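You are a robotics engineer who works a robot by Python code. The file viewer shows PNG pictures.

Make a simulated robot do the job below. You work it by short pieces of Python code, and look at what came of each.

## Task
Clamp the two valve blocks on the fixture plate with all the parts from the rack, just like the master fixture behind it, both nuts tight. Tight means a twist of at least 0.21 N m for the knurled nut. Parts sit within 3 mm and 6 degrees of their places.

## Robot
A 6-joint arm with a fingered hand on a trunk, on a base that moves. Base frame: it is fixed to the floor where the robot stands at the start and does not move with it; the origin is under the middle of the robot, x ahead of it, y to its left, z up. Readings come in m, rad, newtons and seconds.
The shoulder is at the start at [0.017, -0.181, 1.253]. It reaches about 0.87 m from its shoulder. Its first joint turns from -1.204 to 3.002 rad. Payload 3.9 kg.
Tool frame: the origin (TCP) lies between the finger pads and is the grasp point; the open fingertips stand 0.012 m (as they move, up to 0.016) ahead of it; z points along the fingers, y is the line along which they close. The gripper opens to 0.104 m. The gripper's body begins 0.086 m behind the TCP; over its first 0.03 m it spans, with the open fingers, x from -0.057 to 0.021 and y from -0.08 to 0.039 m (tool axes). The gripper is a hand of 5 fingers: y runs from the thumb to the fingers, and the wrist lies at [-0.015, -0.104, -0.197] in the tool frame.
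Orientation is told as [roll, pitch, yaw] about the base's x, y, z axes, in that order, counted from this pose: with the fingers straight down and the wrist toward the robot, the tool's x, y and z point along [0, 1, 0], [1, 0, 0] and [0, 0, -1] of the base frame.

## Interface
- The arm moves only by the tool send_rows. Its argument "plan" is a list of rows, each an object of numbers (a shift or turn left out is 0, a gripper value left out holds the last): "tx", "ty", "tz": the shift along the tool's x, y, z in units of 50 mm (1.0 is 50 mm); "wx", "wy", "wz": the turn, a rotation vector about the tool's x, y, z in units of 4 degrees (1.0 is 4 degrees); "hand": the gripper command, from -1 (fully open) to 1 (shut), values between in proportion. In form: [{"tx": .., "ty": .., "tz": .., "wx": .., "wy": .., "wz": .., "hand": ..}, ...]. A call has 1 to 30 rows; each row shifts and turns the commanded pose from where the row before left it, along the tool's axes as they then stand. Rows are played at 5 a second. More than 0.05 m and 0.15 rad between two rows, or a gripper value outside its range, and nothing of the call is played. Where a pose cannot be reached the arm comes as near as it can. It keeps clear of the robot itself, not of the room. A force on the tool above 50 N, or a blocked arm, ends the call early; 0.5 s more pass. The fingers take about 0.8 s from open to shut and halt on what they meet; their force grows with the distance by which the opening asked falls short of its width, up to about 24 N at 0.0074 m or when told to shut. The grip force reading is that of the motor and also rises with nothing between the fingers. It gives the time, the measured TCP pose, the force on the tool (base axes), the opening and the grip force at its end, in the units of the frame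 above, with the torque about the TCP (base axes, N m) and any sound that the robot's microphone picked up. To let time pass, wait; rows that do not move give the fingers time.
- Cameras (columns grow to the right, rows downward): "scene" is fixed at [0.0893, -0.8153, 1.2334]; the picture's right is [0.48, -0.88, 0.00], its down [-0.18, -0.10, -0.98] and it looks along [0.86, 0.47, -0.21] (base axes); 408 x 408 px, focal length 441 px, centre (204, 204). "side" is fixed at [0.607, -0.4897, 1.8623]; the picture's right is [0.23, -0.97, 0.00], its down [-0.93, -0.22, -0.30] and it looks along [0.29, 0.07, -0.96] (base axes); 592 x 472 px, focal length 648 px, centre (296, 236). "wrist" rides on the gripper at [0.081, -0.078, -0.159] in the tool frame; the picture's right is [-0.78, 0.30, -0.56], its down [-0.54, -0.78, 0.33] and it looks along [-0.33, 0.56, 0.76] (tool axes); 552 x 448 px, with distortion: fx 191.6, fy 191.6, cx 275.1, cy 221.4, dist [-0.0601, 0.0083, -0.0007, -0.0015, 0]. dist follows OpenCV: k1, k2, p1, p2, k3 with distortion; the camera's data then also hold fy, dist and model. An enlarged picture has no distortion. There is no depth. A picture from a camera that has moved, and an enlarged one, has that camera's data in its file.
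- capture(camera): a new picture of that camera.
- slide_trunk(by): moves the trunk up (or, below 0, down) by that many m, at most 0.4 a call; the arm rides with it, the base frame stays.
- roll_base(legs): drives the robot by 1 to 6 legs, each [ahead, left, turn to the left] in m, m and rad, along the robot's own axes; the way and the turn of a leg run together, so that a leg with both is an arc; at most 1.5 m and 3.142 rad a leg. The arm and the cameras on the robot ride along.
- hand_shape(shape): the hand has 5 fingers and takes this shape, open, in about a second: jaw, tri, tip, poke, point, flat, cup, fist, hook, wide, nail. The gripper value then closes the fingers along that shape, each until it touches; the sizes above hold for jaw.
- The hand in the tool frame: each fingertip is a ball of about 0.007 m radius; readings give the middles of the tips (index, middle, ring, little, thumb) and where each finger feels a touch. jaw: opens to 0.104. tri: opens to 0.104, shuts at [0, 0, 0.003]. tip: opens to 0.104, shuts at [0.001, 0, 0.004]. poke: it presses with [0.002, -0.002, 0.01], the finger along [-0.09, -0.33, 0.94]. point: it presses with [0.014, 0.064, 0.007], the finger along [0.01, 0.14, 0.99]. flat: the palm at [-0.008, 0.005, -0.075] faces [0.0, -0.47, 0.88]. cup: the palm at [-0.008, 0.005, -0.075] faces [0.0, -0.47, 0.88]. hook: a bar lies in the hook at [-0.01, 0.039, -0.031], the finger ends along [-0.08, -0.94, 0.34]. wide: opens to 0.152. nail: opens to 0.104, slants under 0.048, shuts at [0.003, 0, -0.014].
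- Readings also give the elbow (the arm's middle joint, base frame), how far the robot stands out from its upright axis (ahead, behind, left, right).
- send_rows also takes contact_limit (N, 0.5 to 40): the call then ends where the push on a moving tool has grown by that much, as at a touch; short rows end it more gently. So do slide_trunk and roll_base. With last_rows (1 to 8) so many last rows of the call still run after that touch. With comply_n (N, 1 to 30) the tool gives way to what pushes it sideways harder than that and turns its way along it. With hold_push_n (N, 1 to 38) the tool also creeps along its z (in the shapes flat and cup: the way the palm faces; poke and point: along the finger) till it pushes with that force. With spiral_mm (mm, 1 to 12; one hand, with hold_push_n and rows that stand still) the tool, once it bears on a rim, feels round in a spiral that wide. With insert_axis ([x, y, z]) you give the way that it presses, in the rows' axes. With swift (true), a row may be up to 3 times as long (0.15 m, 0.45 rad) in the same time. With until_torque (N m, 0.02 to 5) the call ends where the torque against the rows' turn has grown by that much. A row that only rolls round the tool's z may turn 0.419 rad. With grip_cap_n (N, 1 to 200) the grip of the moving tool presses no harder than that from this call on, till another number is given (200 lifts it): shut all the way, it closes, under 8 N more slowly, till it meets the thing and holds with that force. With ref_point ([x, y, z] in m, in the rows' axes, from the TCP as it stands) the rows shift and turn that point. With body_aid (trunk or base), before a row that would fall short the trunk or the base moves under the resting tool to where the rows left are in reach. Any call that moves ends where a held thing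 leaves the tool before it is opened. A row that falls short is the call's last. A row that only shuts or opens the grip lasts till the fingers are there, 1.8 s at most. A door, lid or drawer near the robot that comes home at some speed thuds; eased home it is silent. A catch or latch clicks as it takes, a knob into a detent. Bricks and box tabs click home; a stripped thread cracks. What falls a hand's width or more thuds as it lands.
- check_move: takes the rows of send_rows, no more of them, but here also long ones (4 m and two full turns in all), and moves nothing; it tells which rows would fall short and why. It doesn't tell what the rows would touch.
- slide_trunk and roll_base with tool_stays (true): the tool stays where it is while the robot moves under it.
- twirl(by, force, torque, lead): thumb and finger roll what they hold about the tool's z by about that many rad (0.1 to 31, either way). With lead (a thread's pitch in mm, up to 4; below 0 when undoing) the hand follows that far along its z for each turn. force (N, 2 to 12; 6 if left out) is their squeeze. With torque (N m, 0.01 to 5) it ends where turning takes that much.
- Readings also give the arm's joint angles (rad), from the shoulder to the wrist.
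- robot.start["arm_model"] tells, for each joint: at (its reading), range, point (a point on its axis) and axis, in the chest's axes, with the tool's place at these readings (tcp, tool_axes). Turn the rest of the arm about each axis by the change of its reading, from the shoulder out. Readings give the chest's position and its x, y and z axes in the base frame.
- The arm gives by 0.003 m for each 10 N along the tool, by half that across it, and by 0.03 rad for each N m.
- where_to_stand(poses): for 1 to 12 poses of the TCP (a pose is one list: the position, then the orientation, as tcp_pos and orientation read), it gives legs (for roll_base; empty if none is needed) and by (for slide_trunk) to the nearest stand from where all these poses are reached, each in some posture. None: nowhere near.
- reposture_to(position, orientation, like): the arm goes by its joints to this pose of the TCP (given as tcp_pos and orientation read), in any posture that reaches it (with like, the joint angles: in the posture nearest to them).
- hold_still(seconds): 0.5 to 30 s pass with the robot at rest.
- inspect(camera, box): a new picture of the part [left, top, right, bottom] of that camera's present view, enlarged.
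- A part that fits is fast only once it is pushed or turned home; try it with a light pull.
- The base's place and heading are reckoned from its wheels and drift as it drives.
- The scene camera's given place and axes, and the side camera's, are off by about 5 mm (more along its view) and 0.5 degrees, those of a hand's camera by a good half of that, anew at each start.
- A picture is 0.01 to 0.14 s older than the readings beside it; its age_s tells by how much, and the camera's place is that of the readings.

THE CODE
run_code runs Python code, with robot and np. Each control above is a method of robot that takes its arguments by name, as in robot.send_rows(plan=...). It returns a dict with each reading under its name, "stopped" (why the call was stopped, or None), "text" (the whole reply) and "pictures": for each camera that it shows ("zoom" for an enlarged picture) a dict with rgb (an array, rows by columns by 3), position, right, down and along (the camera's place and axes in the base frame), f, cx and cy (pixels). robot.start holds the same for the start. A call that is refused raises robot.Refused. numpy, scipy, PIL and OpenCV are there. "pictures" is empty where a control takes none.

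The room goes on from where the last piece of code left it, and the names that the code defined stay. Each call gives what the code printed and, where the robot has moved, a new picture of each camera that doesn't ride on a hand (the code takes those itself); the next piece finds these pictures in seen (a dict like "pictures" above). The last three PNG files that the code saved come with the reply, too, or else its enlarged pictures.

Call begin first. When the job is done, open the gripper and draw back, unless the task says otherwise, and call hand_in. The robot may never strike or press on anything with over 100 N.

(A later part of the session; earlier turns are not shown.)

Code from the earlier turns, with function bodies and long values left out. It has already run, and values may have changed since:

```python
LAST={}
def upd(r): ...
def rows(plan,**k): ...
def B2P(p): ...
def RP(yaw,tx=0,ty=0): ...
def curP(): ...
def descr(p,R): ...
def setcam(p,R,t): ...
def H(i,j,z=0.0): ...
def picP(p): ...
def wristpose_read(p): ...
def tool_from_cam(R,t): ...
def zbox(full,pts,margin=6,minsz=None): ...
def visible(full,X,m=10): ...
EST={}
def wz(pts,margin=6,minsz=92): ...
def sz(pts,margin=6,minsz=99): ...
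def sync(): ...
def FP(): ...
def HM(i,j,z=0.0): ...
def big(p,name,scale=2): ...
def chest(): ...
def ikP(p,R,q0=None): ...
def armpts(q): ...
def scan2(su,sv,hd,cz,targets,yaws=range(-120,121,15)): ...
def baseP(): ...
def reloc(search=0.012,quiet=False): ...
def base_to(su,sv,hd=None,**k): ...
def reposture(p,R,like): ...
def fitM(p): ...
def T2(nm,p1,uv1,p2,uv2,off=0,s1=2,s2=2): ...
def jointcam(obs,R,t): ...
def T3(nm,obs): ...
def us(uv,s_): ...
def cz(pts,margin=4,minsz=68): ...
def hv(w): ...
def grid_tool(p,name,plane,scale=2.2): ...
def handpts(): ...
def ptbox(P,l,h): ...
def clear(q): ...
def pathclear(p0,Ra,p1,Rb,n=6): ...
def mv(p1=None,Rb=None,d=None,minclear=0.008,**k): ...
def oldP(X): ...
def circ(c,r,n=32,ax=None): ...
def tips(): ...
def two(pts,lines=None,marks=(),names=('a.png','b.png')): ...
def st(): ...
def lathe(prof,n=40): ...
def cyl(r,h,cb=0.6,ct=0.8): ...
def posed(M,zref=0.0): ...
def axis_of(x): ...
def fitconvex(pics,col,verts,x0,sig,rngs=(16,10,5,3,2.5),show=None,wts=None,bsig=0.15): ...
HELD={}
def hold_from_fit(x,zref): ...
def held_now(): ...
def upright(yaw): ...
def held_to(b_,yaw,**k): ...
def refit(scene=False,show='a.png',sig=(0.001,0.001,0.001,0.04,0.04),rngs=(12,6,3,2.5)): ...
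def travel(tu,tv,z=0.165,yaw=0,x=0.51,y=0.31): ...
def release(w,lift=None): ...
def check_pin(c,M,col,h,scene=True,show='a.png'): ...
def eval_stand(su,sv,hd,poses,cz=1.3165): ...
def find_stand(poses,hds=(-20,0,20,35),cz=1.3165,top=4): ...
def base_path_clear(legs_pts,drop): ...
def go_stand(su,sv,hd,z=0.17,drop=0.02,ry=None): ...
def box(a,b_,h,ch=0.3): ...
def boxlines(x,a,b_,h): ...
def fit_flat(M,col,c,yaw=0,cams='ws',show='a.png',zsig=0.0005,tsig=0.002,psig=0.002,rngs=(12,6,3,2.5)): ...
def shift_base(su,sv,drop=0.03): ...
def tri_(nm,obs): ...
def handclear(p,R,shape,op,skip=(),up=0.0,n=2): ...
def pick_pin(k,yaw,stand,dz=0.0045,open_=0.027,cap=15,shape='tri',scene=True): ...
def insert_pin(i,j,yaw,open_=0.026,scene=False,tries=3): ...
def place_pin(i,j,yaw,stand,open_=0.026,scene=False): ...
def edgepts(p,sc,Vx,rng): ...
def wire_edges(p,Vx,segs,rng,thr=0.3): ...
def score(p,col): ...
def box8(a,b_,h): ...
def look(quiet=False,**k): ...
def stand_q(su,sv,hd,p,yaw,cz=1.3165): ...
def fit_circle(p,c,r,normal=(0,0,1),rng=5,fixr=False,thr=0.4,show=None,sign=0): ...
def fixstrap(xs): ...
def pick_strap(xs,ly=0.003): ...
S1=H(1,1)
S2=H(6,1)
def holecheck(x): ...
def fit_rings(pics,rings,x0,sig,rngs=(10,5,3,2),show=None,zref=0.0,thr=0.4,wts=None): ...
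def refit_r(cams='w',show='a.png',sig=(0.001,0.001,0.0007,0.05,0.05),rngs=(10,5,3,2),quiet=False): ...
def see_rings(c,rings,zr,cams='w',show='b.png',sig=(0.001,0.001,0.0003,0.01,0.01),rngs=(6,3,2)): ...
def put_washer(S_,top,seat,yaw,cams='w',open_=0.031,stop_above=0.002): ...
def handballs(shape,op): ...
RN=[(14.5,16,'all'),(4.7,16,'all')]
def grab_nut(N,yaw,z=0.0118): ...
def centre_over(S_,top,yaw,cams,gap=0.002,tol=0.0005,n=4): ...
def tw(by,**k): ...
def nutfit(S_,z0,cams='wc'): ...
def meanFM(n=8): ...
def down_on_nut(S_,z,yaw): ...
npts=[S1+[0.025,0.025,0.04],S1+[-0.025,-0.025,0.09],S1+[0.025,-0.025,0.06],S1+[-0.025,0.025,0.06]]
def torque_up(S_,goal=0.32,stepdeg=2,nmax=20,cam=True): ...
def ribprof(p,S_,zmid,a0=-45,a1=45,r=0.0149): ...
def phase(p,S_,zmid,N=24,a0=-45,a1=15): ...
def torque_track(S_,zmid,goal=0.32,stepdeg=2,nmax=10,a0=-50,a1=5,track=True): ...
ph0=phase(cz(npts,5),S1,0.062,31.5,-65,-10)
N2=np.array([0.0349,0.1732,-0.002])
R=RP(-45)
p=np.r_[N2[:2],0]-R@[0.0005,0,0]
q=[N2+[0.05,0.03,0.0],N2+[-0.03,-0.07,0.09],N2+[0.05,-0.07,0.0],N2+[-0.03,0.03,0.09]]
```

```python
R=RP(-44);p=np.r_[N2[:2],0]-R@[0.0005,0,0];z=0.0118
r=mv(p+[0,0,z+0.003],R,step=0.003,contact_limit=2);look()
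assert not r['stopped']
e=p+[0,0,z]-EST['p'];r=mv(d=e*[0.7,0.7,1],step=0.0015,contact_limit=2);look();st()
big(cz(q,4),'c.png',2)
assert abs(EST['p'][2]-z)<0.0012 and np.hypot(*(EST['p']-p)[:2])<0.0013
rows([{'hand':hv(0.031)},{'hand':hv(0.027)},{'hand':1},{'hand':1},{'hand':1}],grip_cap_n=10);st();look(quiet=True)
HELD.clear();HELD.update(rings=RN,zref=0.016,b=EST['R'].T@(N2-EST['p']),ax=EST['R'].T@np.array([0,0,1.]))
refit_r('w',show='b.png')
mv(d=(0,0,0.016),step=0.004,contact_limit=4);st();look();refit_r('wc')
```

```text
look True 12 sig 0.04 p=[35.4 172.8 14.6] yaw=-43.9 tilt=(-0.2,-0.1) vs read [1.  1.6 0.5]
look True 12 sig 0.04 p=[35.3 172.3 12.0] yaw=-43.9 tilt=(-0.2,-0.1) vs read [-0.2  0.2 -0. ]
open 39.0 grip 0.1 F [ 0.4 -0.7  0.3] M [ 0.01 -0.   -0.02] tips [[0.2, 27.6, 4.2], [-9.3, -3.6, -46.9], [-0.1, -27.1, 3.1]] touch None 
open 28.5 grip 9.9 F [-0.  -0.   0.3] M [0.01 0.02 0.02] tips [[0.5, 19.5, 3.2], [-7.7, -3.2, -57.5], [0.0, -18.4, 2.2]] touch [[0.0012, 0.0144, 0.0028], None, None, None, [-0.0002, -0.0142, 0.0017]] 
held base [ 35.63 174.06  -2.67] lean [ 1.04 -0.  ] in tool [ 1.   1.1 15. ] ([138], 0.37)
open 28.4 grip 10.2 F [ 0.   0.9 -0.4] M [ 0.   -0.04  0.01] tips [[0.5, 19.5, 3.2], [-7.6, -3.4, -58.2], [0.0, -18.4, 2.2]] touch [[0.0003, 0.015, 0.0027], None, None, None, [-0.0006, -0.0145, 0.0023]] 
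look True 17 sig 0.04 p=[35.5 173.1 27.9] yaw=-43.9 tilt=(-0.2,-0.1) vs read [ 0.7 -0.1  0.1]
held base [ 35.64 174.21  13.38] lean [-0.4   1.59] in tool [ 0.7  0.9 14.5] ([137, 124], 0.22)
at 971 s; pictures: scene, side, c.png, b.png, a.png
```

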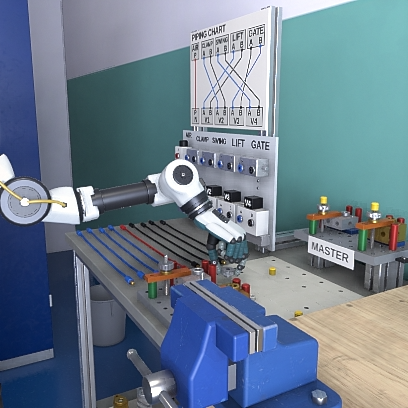

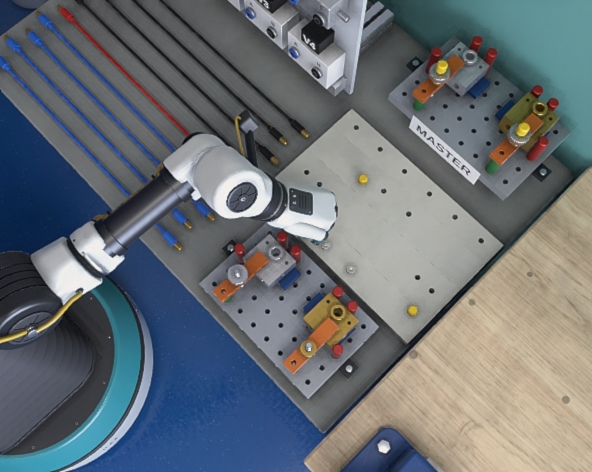

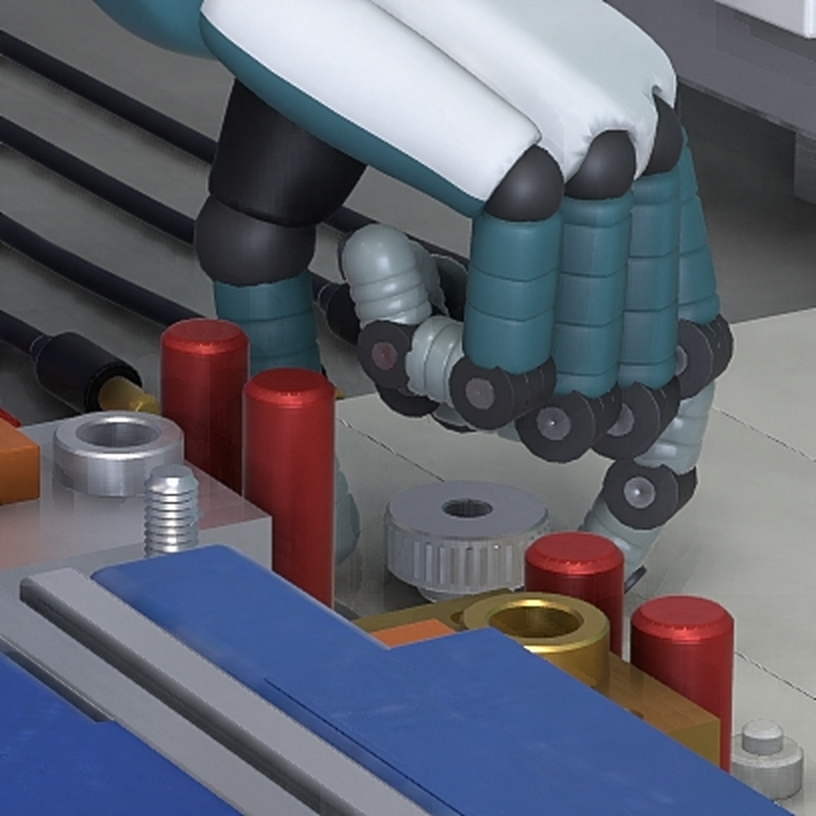

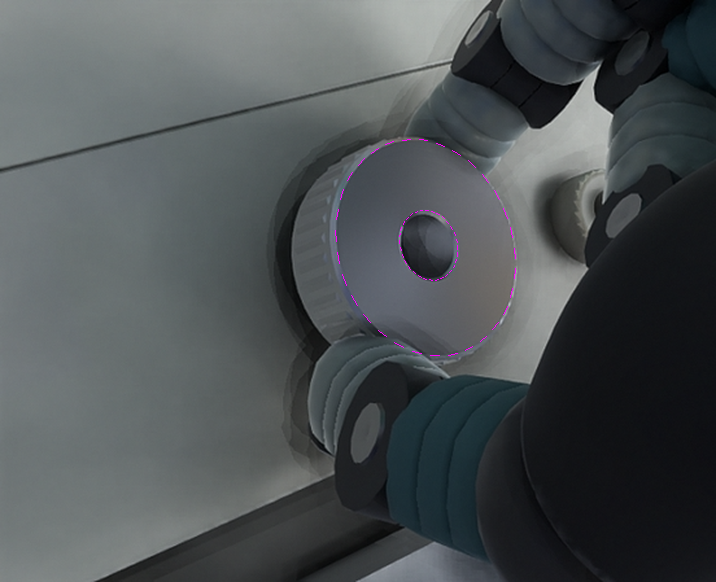

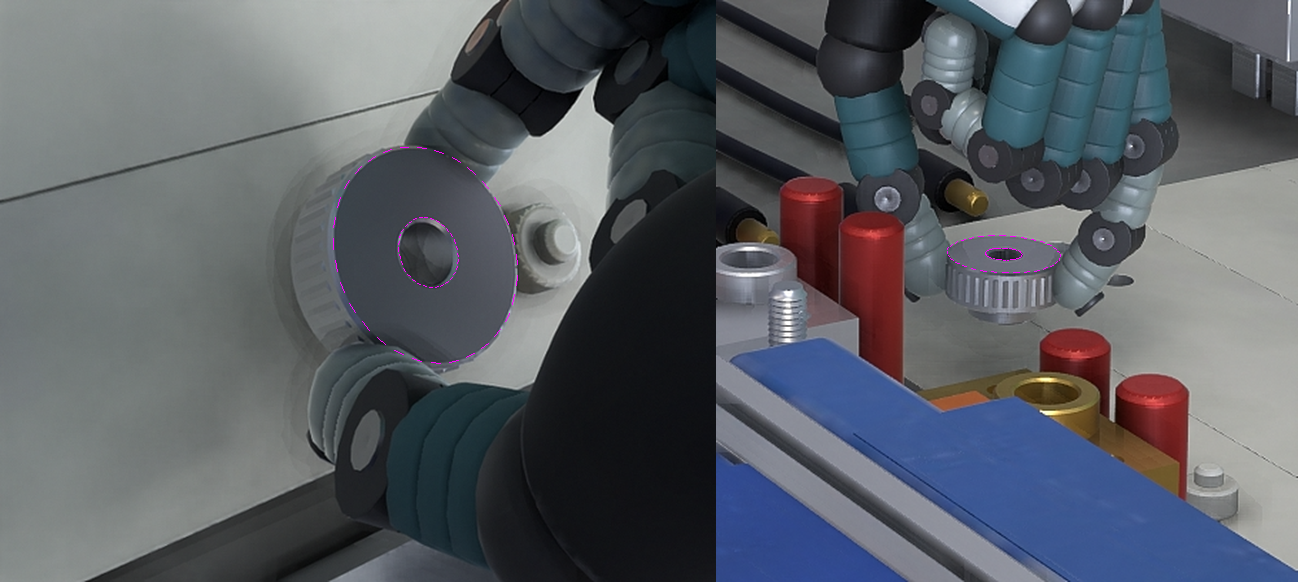

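```python
u,v,h=baseP();print([np.round(eval_stand(u,v,h,[(S2+[0,0,0.078],y)]),2) for y in (-100,-85,-60,-40,-20,-5)])
mv(d=(0,0,0.04),step=0.01,contact_limit=4);mv(d=(0,0,0.075),step=0.02)
held_to(S2+[0,0,0.095+0.03],-35,step=0.02);look();refit_r('wc',rngs=(14,8,4,2));st()
held_to(S2+[0,0,0.095+0.007],-35,step=0.01);look();b_,ax=refit_r('wc')
b_,ax=centre_over(S2,0.095,-35,'wc')
pts2=[S2+[0.03,0.03,0.065],S2+[-0.03,-0.03,0.13],S2+[0.03,-0.03,0.09],S2+[-0.03,0.03,0.09]]
p=cz(pts2,4);big(p,'c.png',2)
```

```text
[array([0.24, 0.14]), array([0.34, 0.14]), array([0.55, 0.15]), array([0.76, 0.15]), array([0.77, 0.16]), array([0.74, 0.13])]
look True 18 sig 0.07 p=[181.4 26.7 139.7] yaw=-35.0 tilt=(-0.8,1.6) vs read [ 1.  -0.3  0.6]
held base [179.86  28.09 125.23] lean [ 1.16 -0.02] in tool [ 1.6  0.  14.5] ([136, 125], 0.24)
open 27.2 grip 10.3 F [-0.3 -0.1 -0.2] M [0.01 0.02 0.01] tips [[0.7, 19.1, 3.9], [-7.6, -3.4, -58.2], [0.8, -19.8, 3.2]] touch [[0.0009, 0.0151, 0.0036], None, None, None, [0.0017, -0.014, 0.0023]] 
look True 17 sig 0.07 p=[180.9 29.2 116.5] yaw=-35.1 tilt=(-1.6,0.8) vs read [ 1.7 -0.8  0.1]
held base [180.28  30.35 101.74] lean [-0.55 -0.11] in tool [ 1.   0.2 14.7] ([135, 118], 0.18)
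held base [179.96  30.45  96.67] lean [-0.79 -0.24] in tool [ 0.8  0.4 15.1] ([133, 121], 0.2)
at 979 s; pictures: scene, side, a.png, c.png
```

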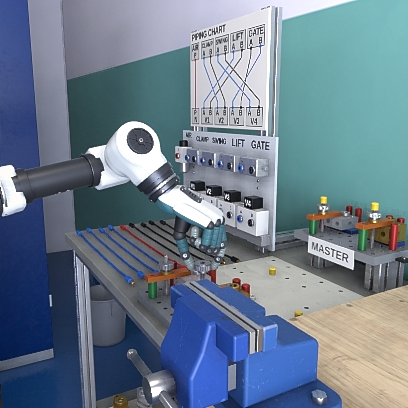

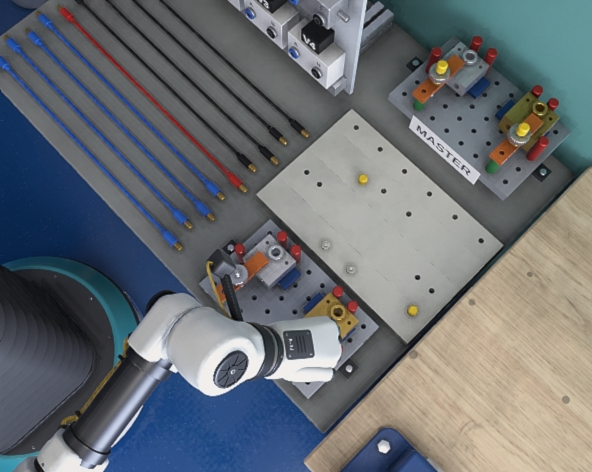

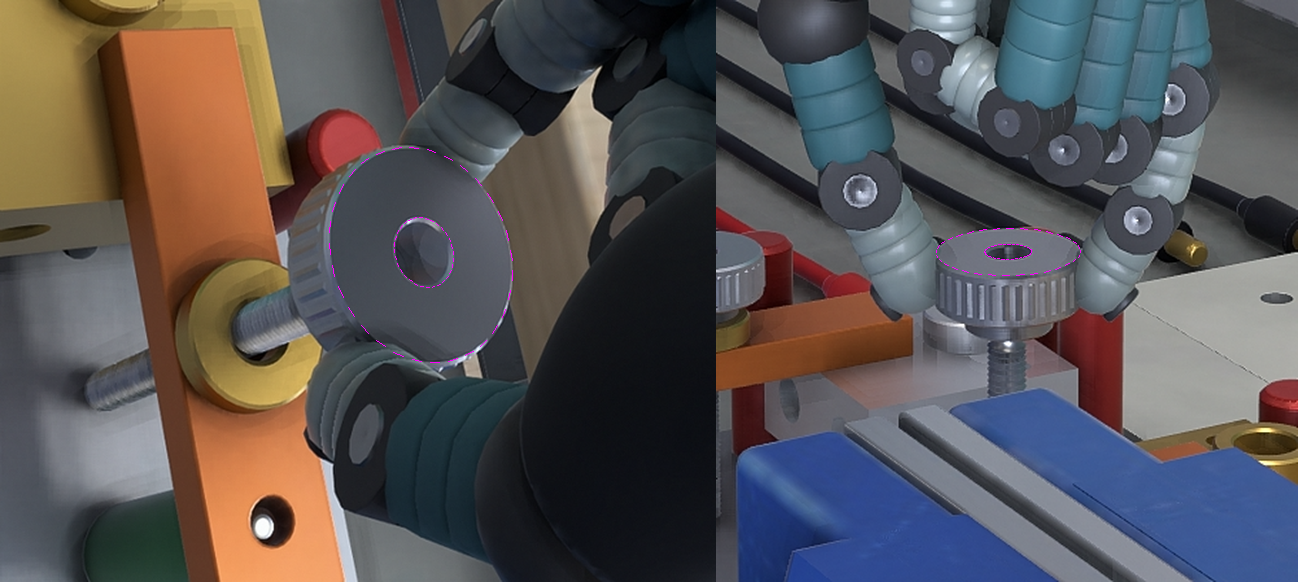

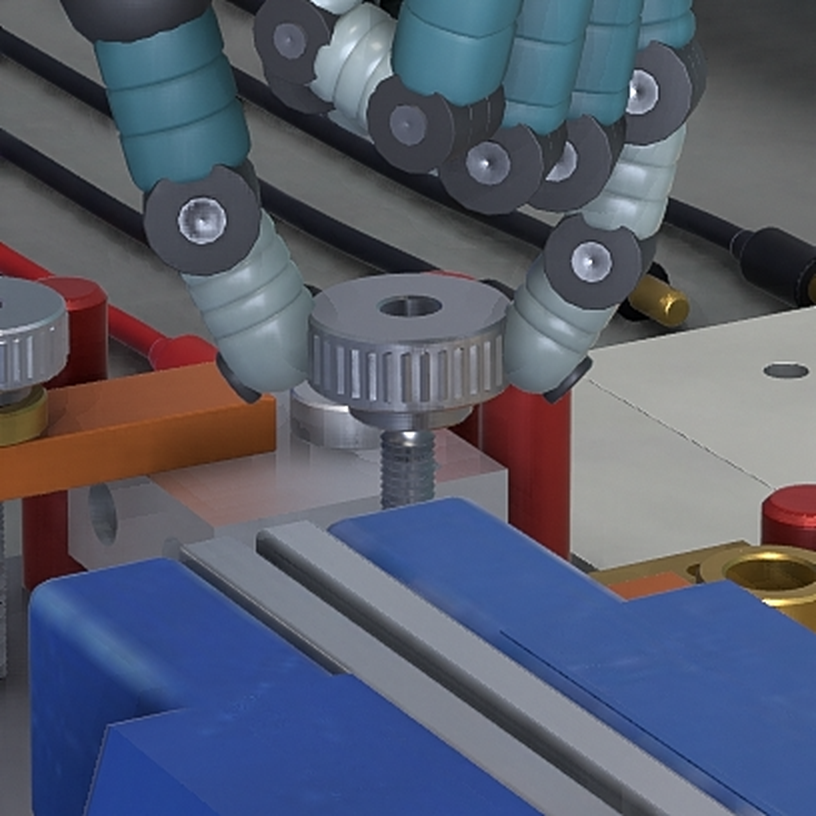

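```python
r=mv(d=(0,-0.0003,-0.001),step=0.001,contact_limit=1.5)
r=mv(d=(0,0,-0.009),step=0.001,contact_limit=2);st();look();b_,ax=refit_r('wc')
assert b_[2]<0.090
r=mv(d=np.r_[0.5*(S2-b_)[:2],0.0655-b_[2]],step=0.0015,contact_limit=2);st();look();b_,ax=refit_r('w')
p=cz(pts2,4);big(p,'c.png',2)
```

```text
open 26.2 grip 10.2 F [-0.9 -0.2 -0.3] M [-0.   -0.01  0.  ] tips [[0.7, 19.1, 3.9], [-7.6, -3.4, -58.2], [-0.7, -19.4, 2.9]] touch [[0.0008, 0.0151, 0.0044], None, None, None, [-0.0004, -0.0141, 0.0031]] 
look True 14 sig 0.13 p=[180.0 28.8 102.1] yaw=-35.1 tilt=(-1.8,0.6) vs read [-0.5  1.6  1.4]
held base [179.91  29.88  87.05] lean [-1.69  0.31] in tool [ 0.5  0.4 15.1] ([136, 118], 0.19)
STOPPED: stopped in row 15: the force on the tool changed by as much as was asked; the commanded pose now lies on the row's line, as far along as the tool got p=[181.1 29.1 82.5] yaw=-35.0 tilt=(-1.5,0.9) F [ 1.3 -0.3 -1.3]
open 27.3 grip 10.6 F [ 1.3 -0.3 -1.3] M [-0.04  0.04  0.  ] tips [[-0.8, 18.7, 3.7], [-7.6, -3.4, -58.2], [0.5, -20.6, 3.1]] touch [[-0.0009, 0.0146, 0.0027], None, None, None, [0.0002, -0.0136, 0.0031]] 
look True 13 sig 0.16 p=[180.9 29.0 83.2] yaw=-35.1 tilt=(-1.6,0.8) vs read [ 0.5 -0.1 -0.4]
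held base [181.33  30.08  67.42] lean [-0.36 -0.53] in tool [ 0.   0.7 15.8] ([132], 0.37)
at 985 s; pictures: scene, side, a.png, c.png
```

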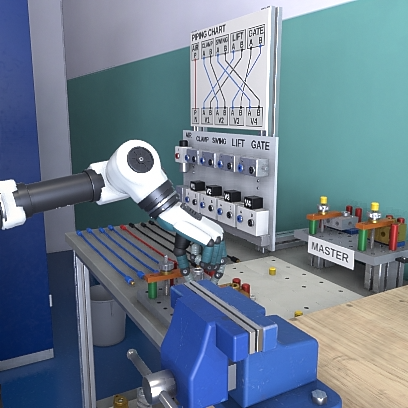

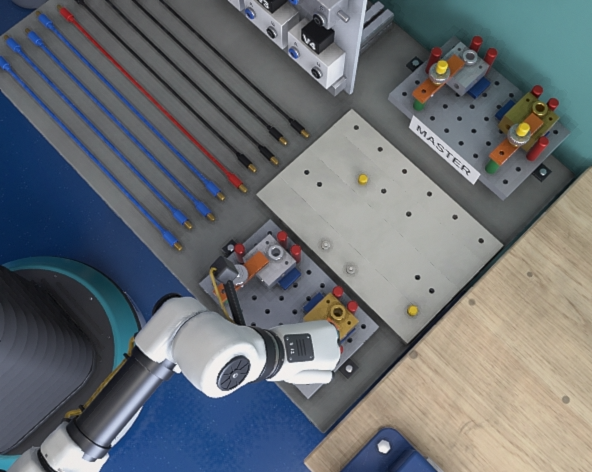

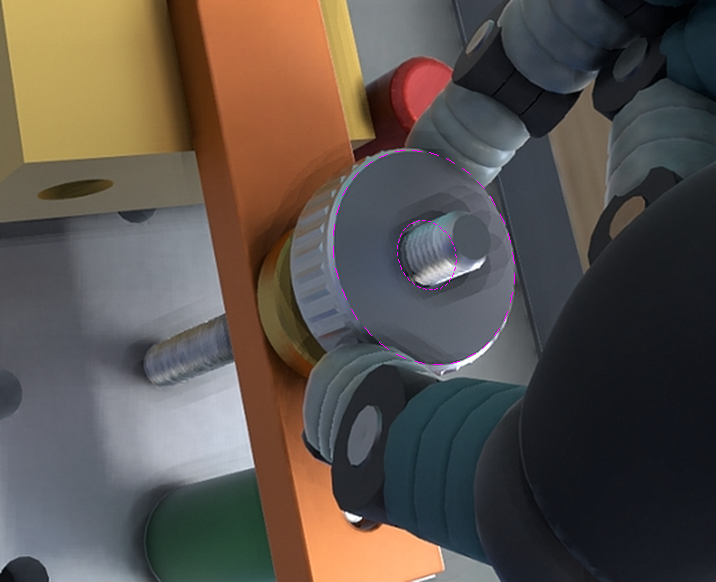

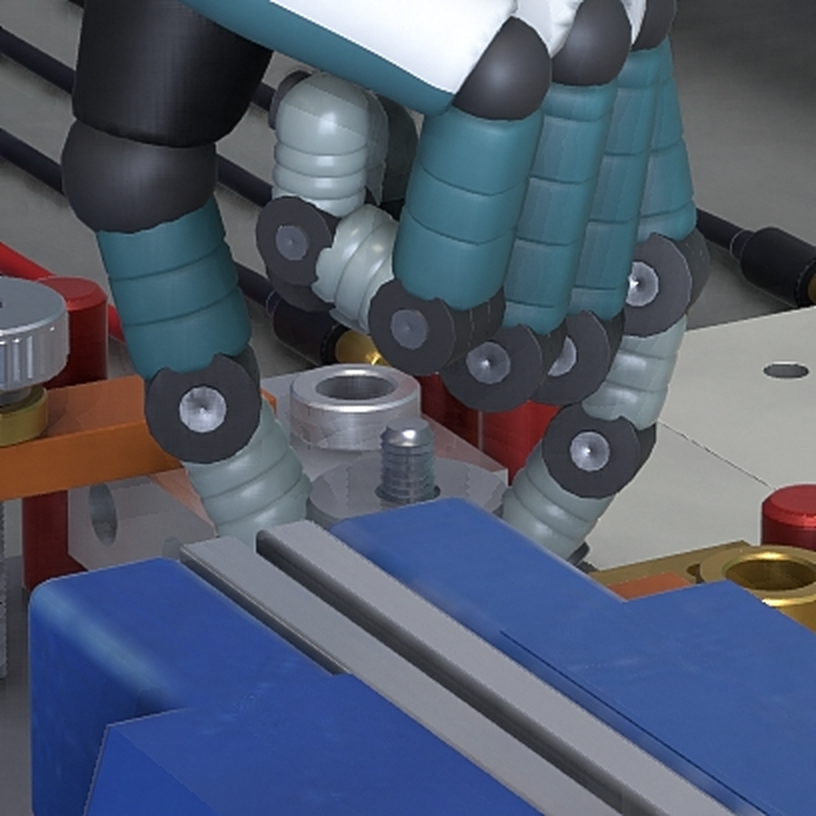

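```python
r=tw(6.28,force=6,torque=0.12,lead=1.25)
look(quiet=True);b_,ax=see_rings(S2+[0,0,0.067],RN,0.016,cams='w',sig=(0.0002,0.0002,0.002,0.005,0.005),rngs=(14,8,4,2));print(descr(EST['p'],EST['R']))
p=cz(pts2,4);big(p,'c.png',2)
```

```text
['clock: 1005.8', 'tcp_pos: [0.7148, -0.4778, 0.949]', 'orientation: [0.005, -0.027, -1.187]', 'wrist_force: [0.8, -0.1, 1.0]', 'moment: [0.0, 0.01, 0.01]', 'opening: 0.0336', 'grasp_force: 0.1', 'fingers rolled: 6.336', 'strokes: 10']
part base [180.1   30.19  67.07] lean [ 0.07 -0.55] ([130], 0.32)
p=[180.5 29.6 82.4] yaw=-35.0 tilt=(-1.8,0.1)
at 1006 s; pictures: scene, side, b.png, c.png
```

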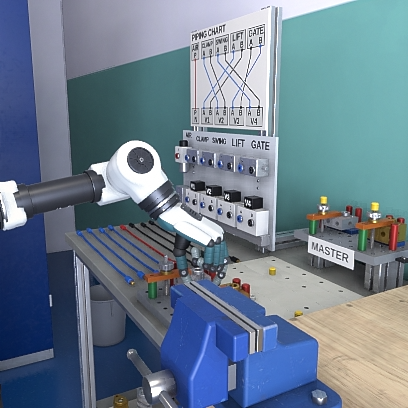

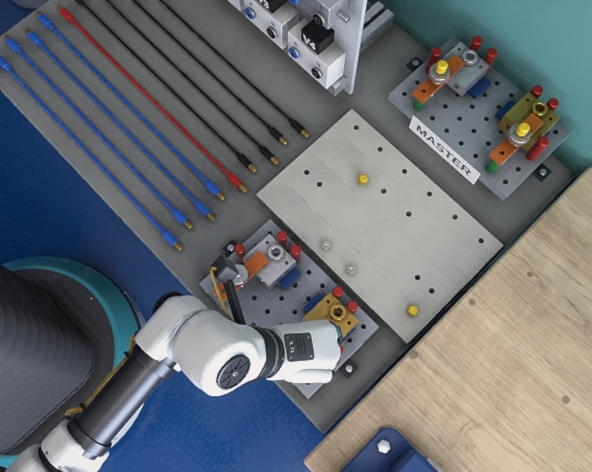

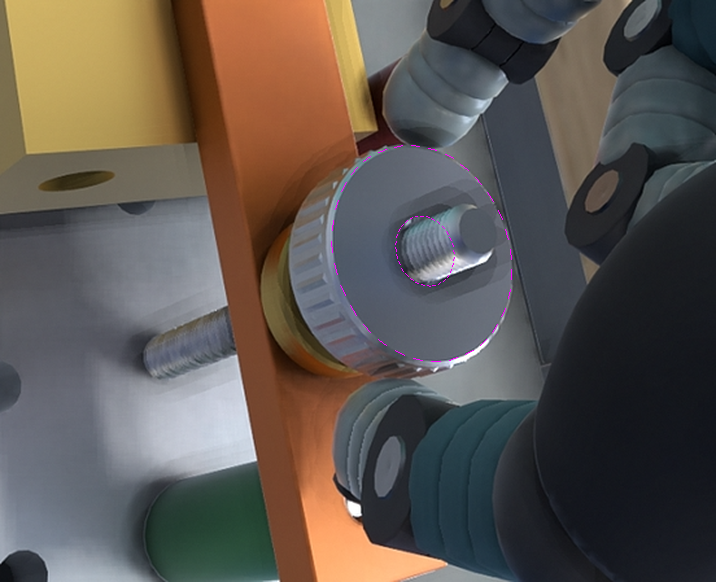

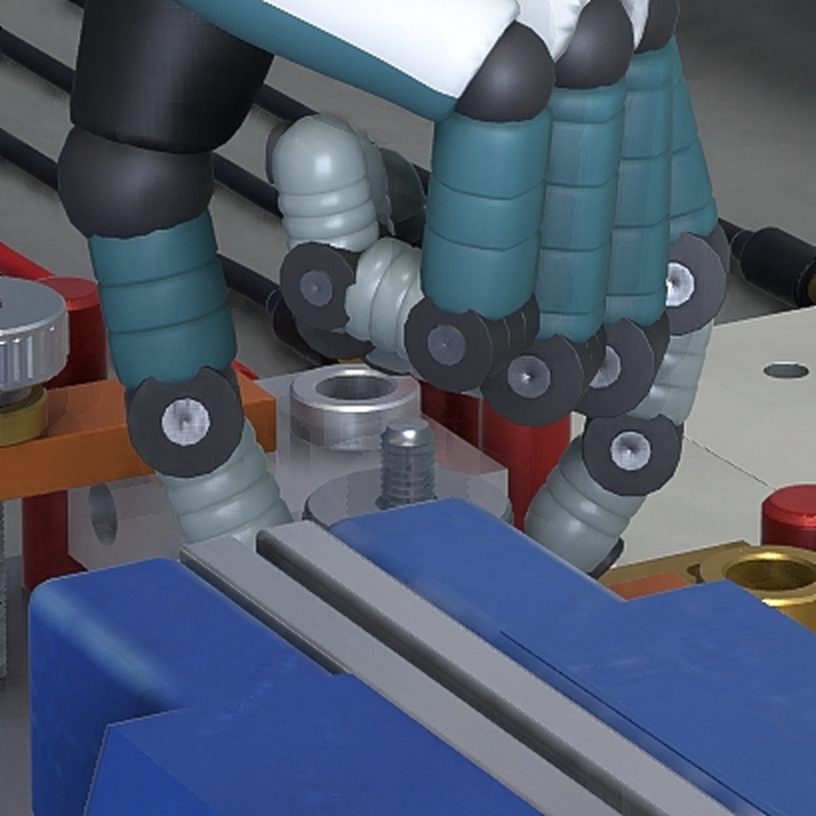

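```python
release(0.039)
mv(S2+[0,0,0.0815],RP(-30),step=0.002,astep=0.04,contact_limit=3);look()
e=S2+[0,0,0.0813]-EST['p']
if np.linalg.norm(e)>0.0009: mv(d=0.7*e,step=0.002,contact_limit=3);look()
r=tw(20,force=7,torque=0.12,lead=1.25)
look(quiet=True);b_,ax=see_rings(S2+[0,0,0.064],RN,0.016,cams='w',sig=(0.0002,0.0002,0.002,0.005,0.005),rngs=(14,8,4,2));print(descr(EST['p'],EST['R']))
p=cz(pts2,4);big(p,'c.png',2)
```

```text
open 37.0 grip 0.1 F [-0.3 -0.2 -0.3] M [ 0.02 -0.03 -0.02] tips [[-0.1, 27.6, 3.9], [-8.0, -3.9, -47.2], [0.0, -27.1, 2.6]] touch None 
look True 13 sig 0.17 p=[180.4 30.3 81.1] yaw=-29.8 tilt=(0.0,0.3) vs read [1.1 0.1 1.4]
['clock: 1064.4', 'tcp_pos: [0.7177, -0.4788, 0.9465]', 'orientation: [0.007, 0.009, -1.765]', 'wrist_force: [0.3, 0.7, -0.7]', 'mean force: [0.28, -0.16, 0.12]', 'moment: [0.01, -0.02, -0.01]', 'opening: 0.0344', 'grasp_force: 0.1', 'fingers rolled: 14.696', 'strokes: 21', 'stopped: the twist at the wrist rose to the torque asked for']
part base [180.11  29.6   63.35] lean [ 0.18 -0.39] ([123], 0.33)
p=[180.5 30.4 78.4] yaw=-68.2 tilt=(0.3,0.5)
at 1064 s; pictures: scene, side, b.png, c.png
```

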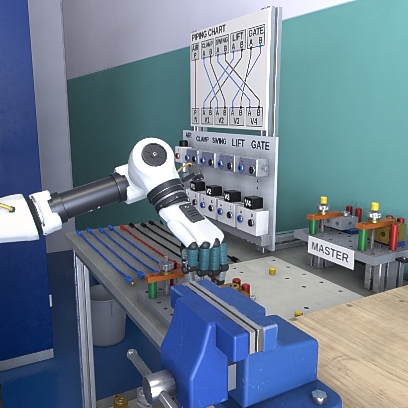

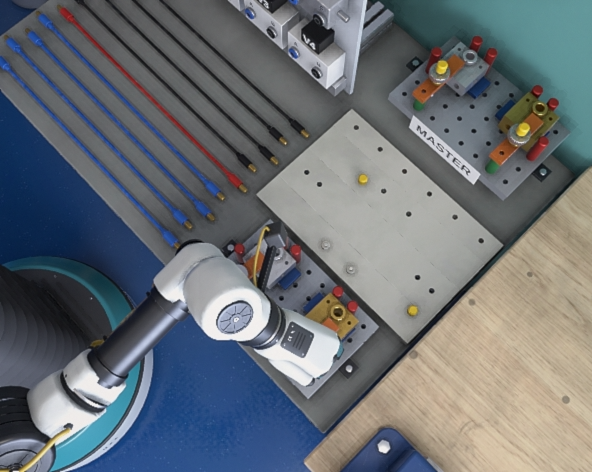

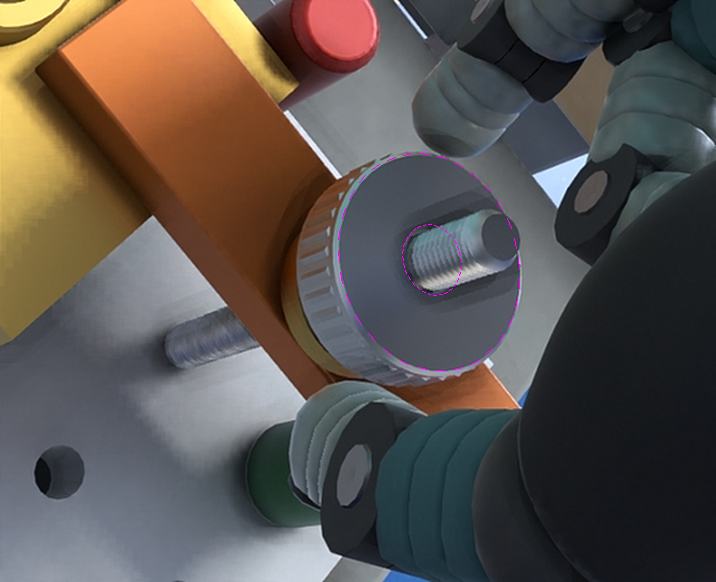

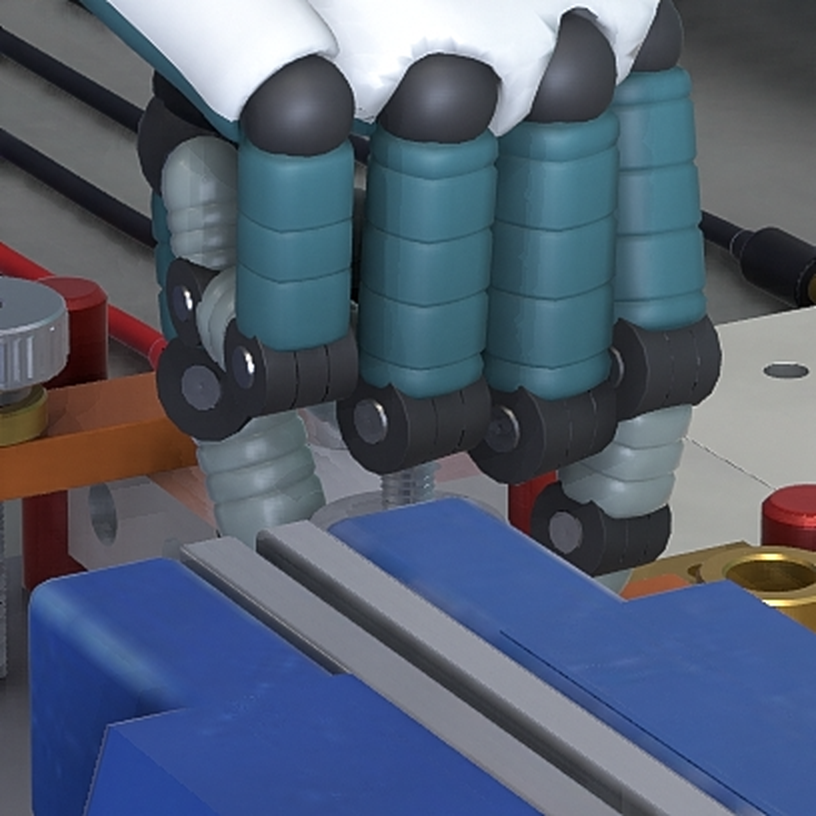

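```python
release(0.042)
mv(d=(0,0,0.055),step=0.01,contact_limit=4)
mv(S2+[0,0,0.135],RP(-15))
upd(robot.hand_shape(shape='tri'));sync()
rows([{'hand':hv(0.040)}]*3);st();look()
for y in (-10,-20,-45,-70,-90): print(y,handclear(S2+[0,0,0.0768],RP(y),'tri',40,n=3))
down_on_nut(S2,0.0768,-15)
print('zero',meanFM(4))
rows([{'hand':hv(0.031)},{'hand':hv(0.026)},{'hand':1},{'hand':1},{'hand':1}],grip_cap_n=200);st();look()
print(meanFM(3))
n2=[S2+[0.025,0.025,0.052],S2+[-0.025,-0.025,0.102],S2+[0.025,-0.025,0.072],S2+[-0.025,0.025,0.072]]
pw=wz(n2,4);big(pw,'a.png',2)
for N in (28,30,32,34): print(N,np.round(phase(pw,S2,0.074,N,-50,15),2))
```

```text
open 39.5 grip 0.0 F [-0.4 -0.   0.3] M [ 0.03  0.01 -0.03] tips [[-0.5, 27.9, 4.6], [-8.8, -3.7, -47.6], [0.2, -28.8, 3.1]] touch None 
open 39.5 grip 0.0 F [-0.2 -0.1 -0.1] M [0.02 0.   0.01] tips [[8.5, 26.6, 3.7], [-9.0, 27.5, 4.4], [-0.4, -27.6, 2.8]] touch None 
look True 25 sig 0.07 p=[179.0 30.5 135.2] yaw=-15.1 tilt=(-0.3,-0.1) vs read [ 0.5  0.2 -1.6]
-10 [(7.3, 'strapR', 7), (12.3, 'g2', 0), (12.3, 'red72', 13)]
-20 [(7.3, 'strapR', 7), (11.1, 'red72', 13), (12.3, 'g2', 0)]
-45 [(7.4, 'strapR', 7), (12.3, 'red72', 7), (15.5, 'stud2', 0)]
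-70 [(11.1, 'red72', 7), (11.2, 'strapR', 7), (15.5, 'stud2', 0)]
-90 [(14.3, 'strapR', 7), (14.6, 'red72', 7), (15.5, 'stud2', 0)]
look True 17 sig 0.08 p=[179.9 30.0 77.0] yaw=-15.0 tilt=(0.2,0.1) vs read [-0.3  0.5 -0.1]
zero (array([-0.058 ,  0.1263, -0.1125]), array([ 0.0082, -0.0126,  0.015 ]), np.float64(0.015000000000000001))
open 22.9 grip 24.2 F [-0.6 -1.8  0.1] M [ 0.01 -0.01 -0.07] tips [[9.6, 17.6, 2.7], [-9.2, 17.2, 3.5], [1.5, -18.1, 2.0]] touch [[0.0072, 0.0139, 0.0038], [-0.0055, 0.0136, 0.0037], None, None, [0.001, -0.0128, 0.0021]] 
look True 17 sig 0.07 p=[180.0 28.8 76.7] yaw=-15.1 tilt=(0.2,0.0) vs read [ 0.6 -0.7 -0.3]
(array([-1.1617, -2.7671,  0.18  ]), array([ 0.0056,  0.0036, -0.0333]), np.float64(0.020548046676563254))
28 [5.1  2.67]
30 [3.71 3.4 ]
32 [2.56 3.71]
34 [1.61 3.55]
at 1082 s; pictures: scene, side, a.png
```

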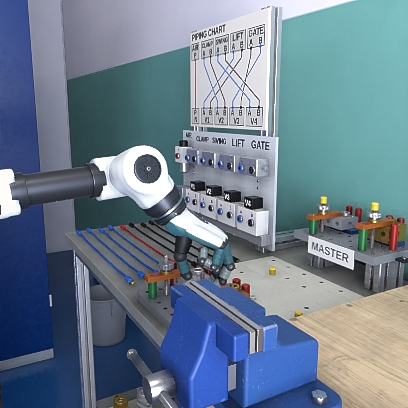

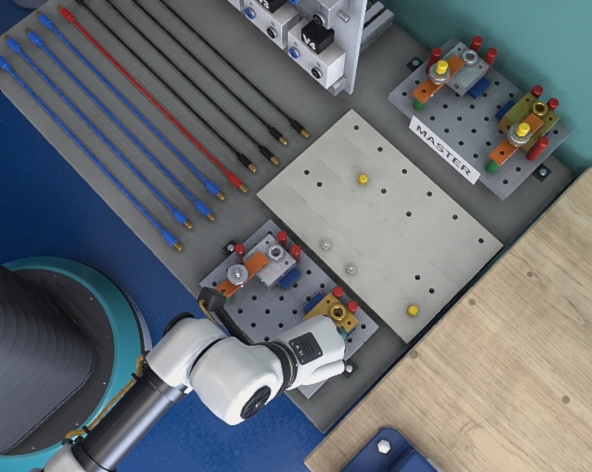

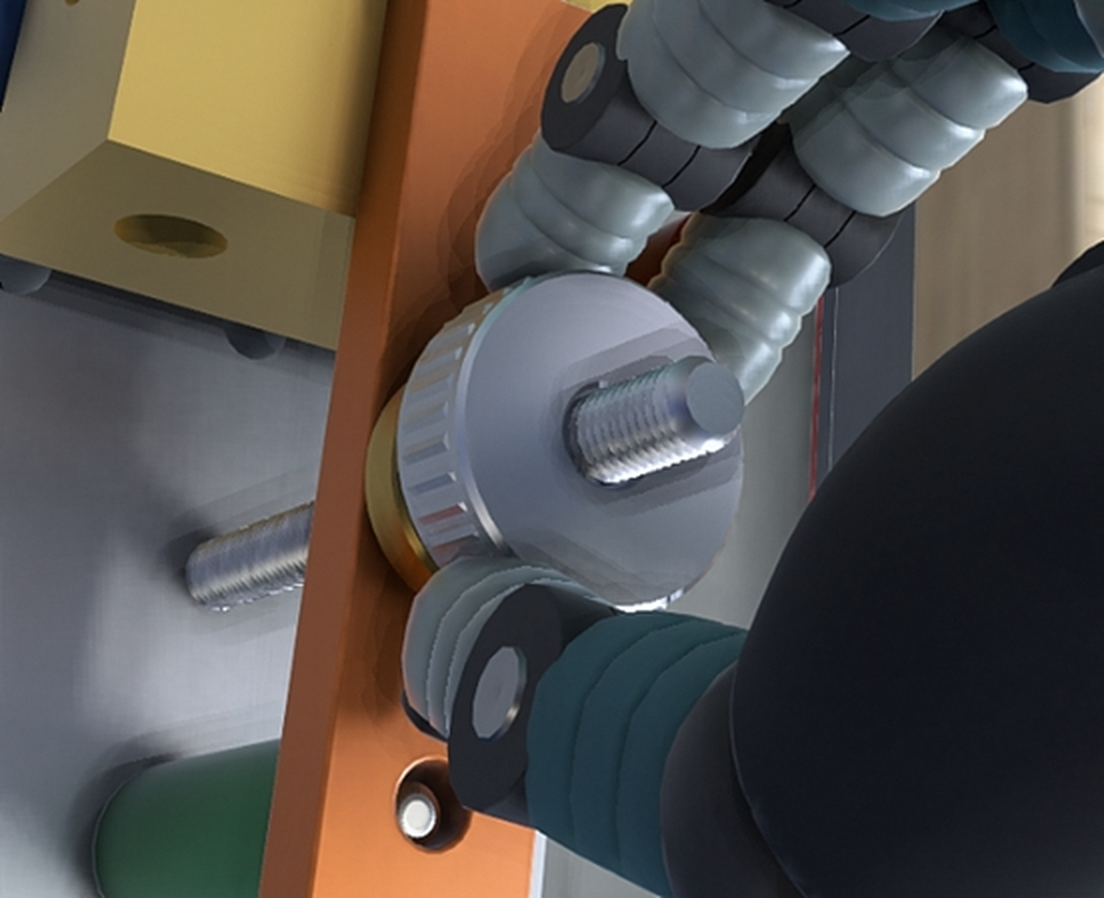

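```python
def torque_w(S_,zmid,goal=0.35,stepdeg=3,nmax=20):
    ref=EST['R'].T@(np.r_[S_[:2],EST['p'][2]]-EST['p']);ref=[float(np.clip(x,-0.002,0.002)) for x in ref];ref[2]=0.0
    q=[S_+[0.025,0.025,zmid-0.022],S_+[-0.025,-0.025,zmid+0.028],S_+[0.025,-0.025,zmid],S_+[-0.025,0.025,zmid]]
    def ph(): look(quiet=True);return phase(wz(q,4),S_,zmid,32,-50,15)
    last=ph()[0];tot=0
    for k in range(nmax):
        r=rows([{'wz':stepdeg/4},{'tx':0.0}],ref_point=ref);sync();m0=r['moment'][2]
        F,M,s=meanFM(3);a,amp=ph();P_=360/32;tot+=(a-last+P_/2)%P_-P_/2;last=a
        print((k+1)*stepdeg,'M0 %.2f Mz %.3f'%(m0,M[2]),'lag %.1f (%.0f)'%(tot,amp),'F',F.round(1),'grip',LAST['grasp_force'],(EST['p']*1000).round(1),r['stopped'],r.get('sound',''))
        if r['stopped'] or M[2]>=goal or np.linalg.norm(F)>12: break
    return M[2]
m=torque_w(S2,0.074);st();big(wz(n2,4),'a.png',2)
```

```text
3 M0 0.04 Mz 0.023 lag 3.0 (4) F [-3.1 -3.4  0.2] grip 24.1 [179.4  29.   77. ] None 
6 M0 0.05 Mz 0.100 lag 5.6 (4) F [-2.  -2.2  0.2] grip 23.9 [179.2  29.2  77.1] None 
9 M0 0.15 Mz 0.183 lag 8.0 (3) F [-2.2 -1.9  0.1] grip 24.0 [179.1  29.3  77.3] None 
12 M0 0.29 Mz 0.267 lag 8.0 (4) F [-1.7 -1.9  0.1] grip 23.9 [179.   29.6  77.4] None 
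15 M0 0.29 Mz 0.273 lag 7.9 (4) F [-2.9 -1.5  0.1] grip 23.8 [179.7  29.5  76.8] None 
18 M0 0.24 Mz 0.223 lag 9.9 (3) F [-2.6 -1.7  0.5] grip 24.6 [179.   29.4  77.2] None 
21 M0 0.24 Mz 0.267 lag 12.4 (4) F [-2.7 -1.9  1. ] grip 24.4 [178.8  29.6  76.7] None 
24 M0 0.30 Mz 0.300 lag 11.2 (4) F [-2.6 -1.4 -0.1] grip 23.7 [179.2  29.4  76.8] None 
27 M0 0.34 Mz 0.293 lag 11.6 (4) F [-1.4 -2.   1.1] grip 23.9 [178.9  29.7  76.7] None 
30 M0 0.33 Mz 0.327 lag 12.7 (4) F [-3.5 -1.5  0.1] grip 24.5 [178.8  29.7  77. ] None 
33 M0 0.31 Mz 0.293 lag 15.3 (5) F [-3.8 -0.7  0. ] grip 23.6 [178.5  30.1  76.9] None 
36 M0 0.31 Mz 0.270 lag 15.2 (5) F [-3.2 -1.  -0. ] grip 24.2 [178.4  30.3  76.9] None 
39 M0 0.07 Mz 0.023 lag 11.0 (4) F [ 8.9 15.5  0. ] grip 24.0 [181.7  35.8  77.2] None 
open 8.7 grip 24.0 F [ 9.1 15.8  0. ] M [-0.03 -0.08  0.  ] tips [[6.6, 11.4, 2.8], [-6.3, 12.6, 4.2], [14.7, 7.1, -5.3]] touch [[0.0076, 0.0075, 0.0021], [-0.0059, 0.0106, 0.0035], None, None, [0.0102, 0.0037, -0.0008]]
at 1110 s; pictures: scene, side, a.png
```

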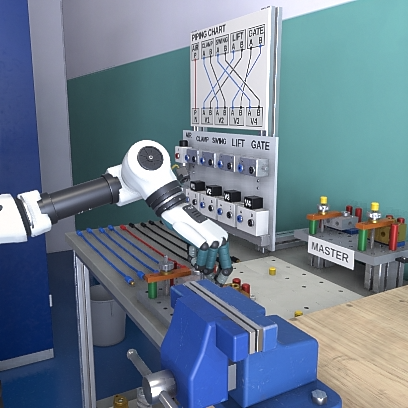

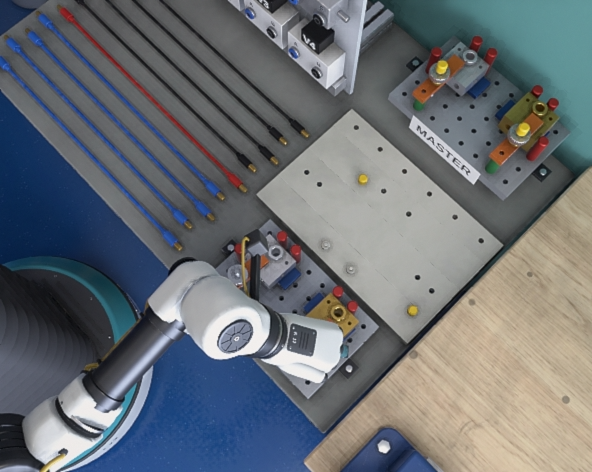

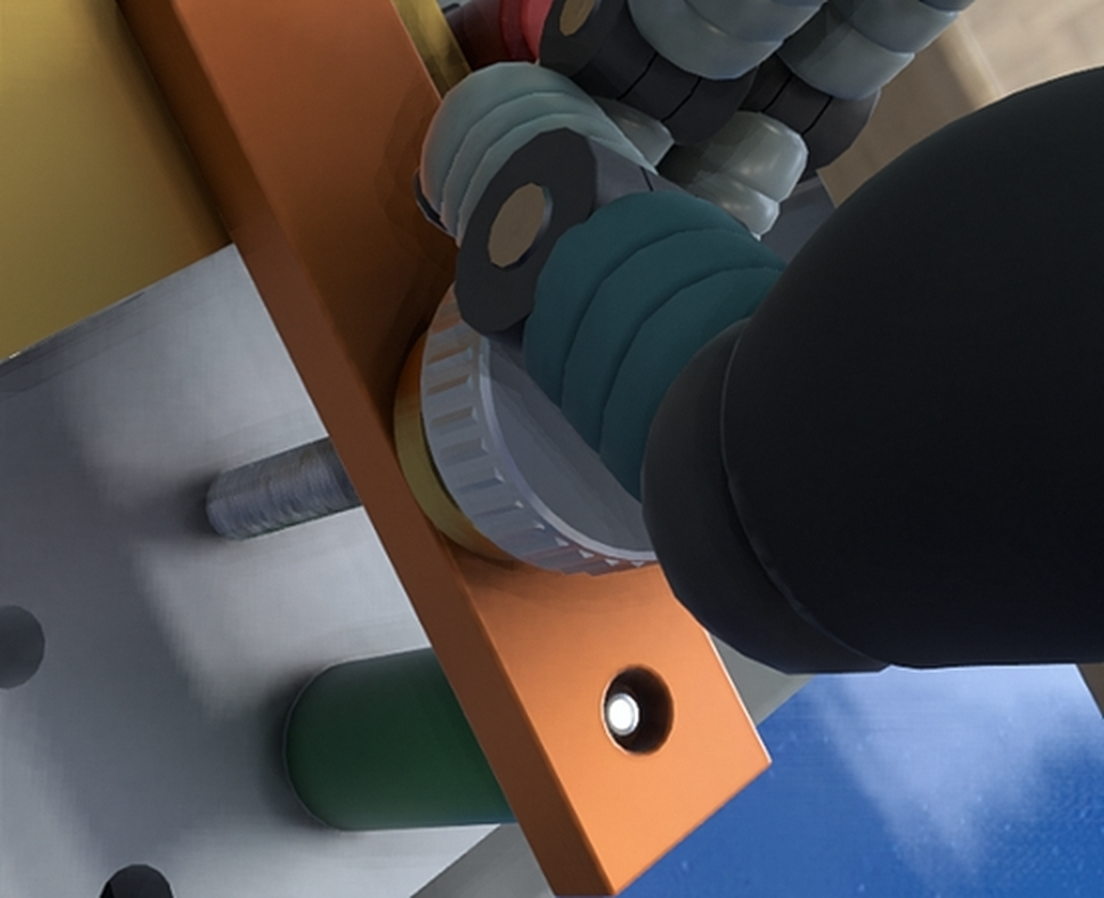

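```python
for w in (0.010,0.016,0.024,0.034,0.046):
    r=rows([{'hand':hv(w)}]*2);st()
    if np.linalg.norm(FP())>25: break
sync();look();big(wz(n2,3),'a.png',2)
```

```text
open 10.0 grip 0.0 F [ 5.4  9.9 -0.4] M [ 0.05  0.03 -0.08] tips [[10.0, 12.1, 4.4], [-9.2, 13.7, 4.0], [11.8, -1.4, -0.4]] touch [None, [-0.0089, 0.0084, 0.0046], None, None, [0.0058, -0.0041, 0.0033]] 
open 18.7 grip 8.7 F [-1.1 -7.2  0.1] M [-0.03  0.01  0.07] tips [[7.8, 12.7, 2.9], [-8.7, 14.0, 2.7], [-6.6, -23.0, 4.5]] touch [[0.0039, 0.0093, 0.0039], [-0.0075, 0.0096, 0.0026], None, None, [-0.0056, -0.018, 0.004]] 
open 24.5 grip 0.0 F [-0.8 -1.3  0.5] M [-0.01  0.01  0.03] tips [[9.0, 16.8, 4.0], [-8.6, 18.2, 4.2], [-6.1, -25.6, 3.8]] touch None 
open 34.5 grip 0.0 F [ 0.  -0.2 -0.1] M [ 0.    0.01 -0.02] tips [[8.3, 22.9, 3.4], [-9.1, 24.8, 4.4], [-0.2, -25.7, 3.0]] touch None 
open 43.7 grip 0.1 F [-0.2  0.3 -0.1] M [ 0.01  0.02 -0.03] tips [[7.9, 29.5, 3.5], [-8.7, 29.6, 3.8], [-1.1, -30.8, 2.9]] touch None 
look True 13 sig 0.17 p=[181.0 34.8 80.8] yaw=-54.2 tilt=(-0.6,0.6) vs read [1.2 0.4 1.3]
at 1117 s; pictures: scene, side, a.png
```

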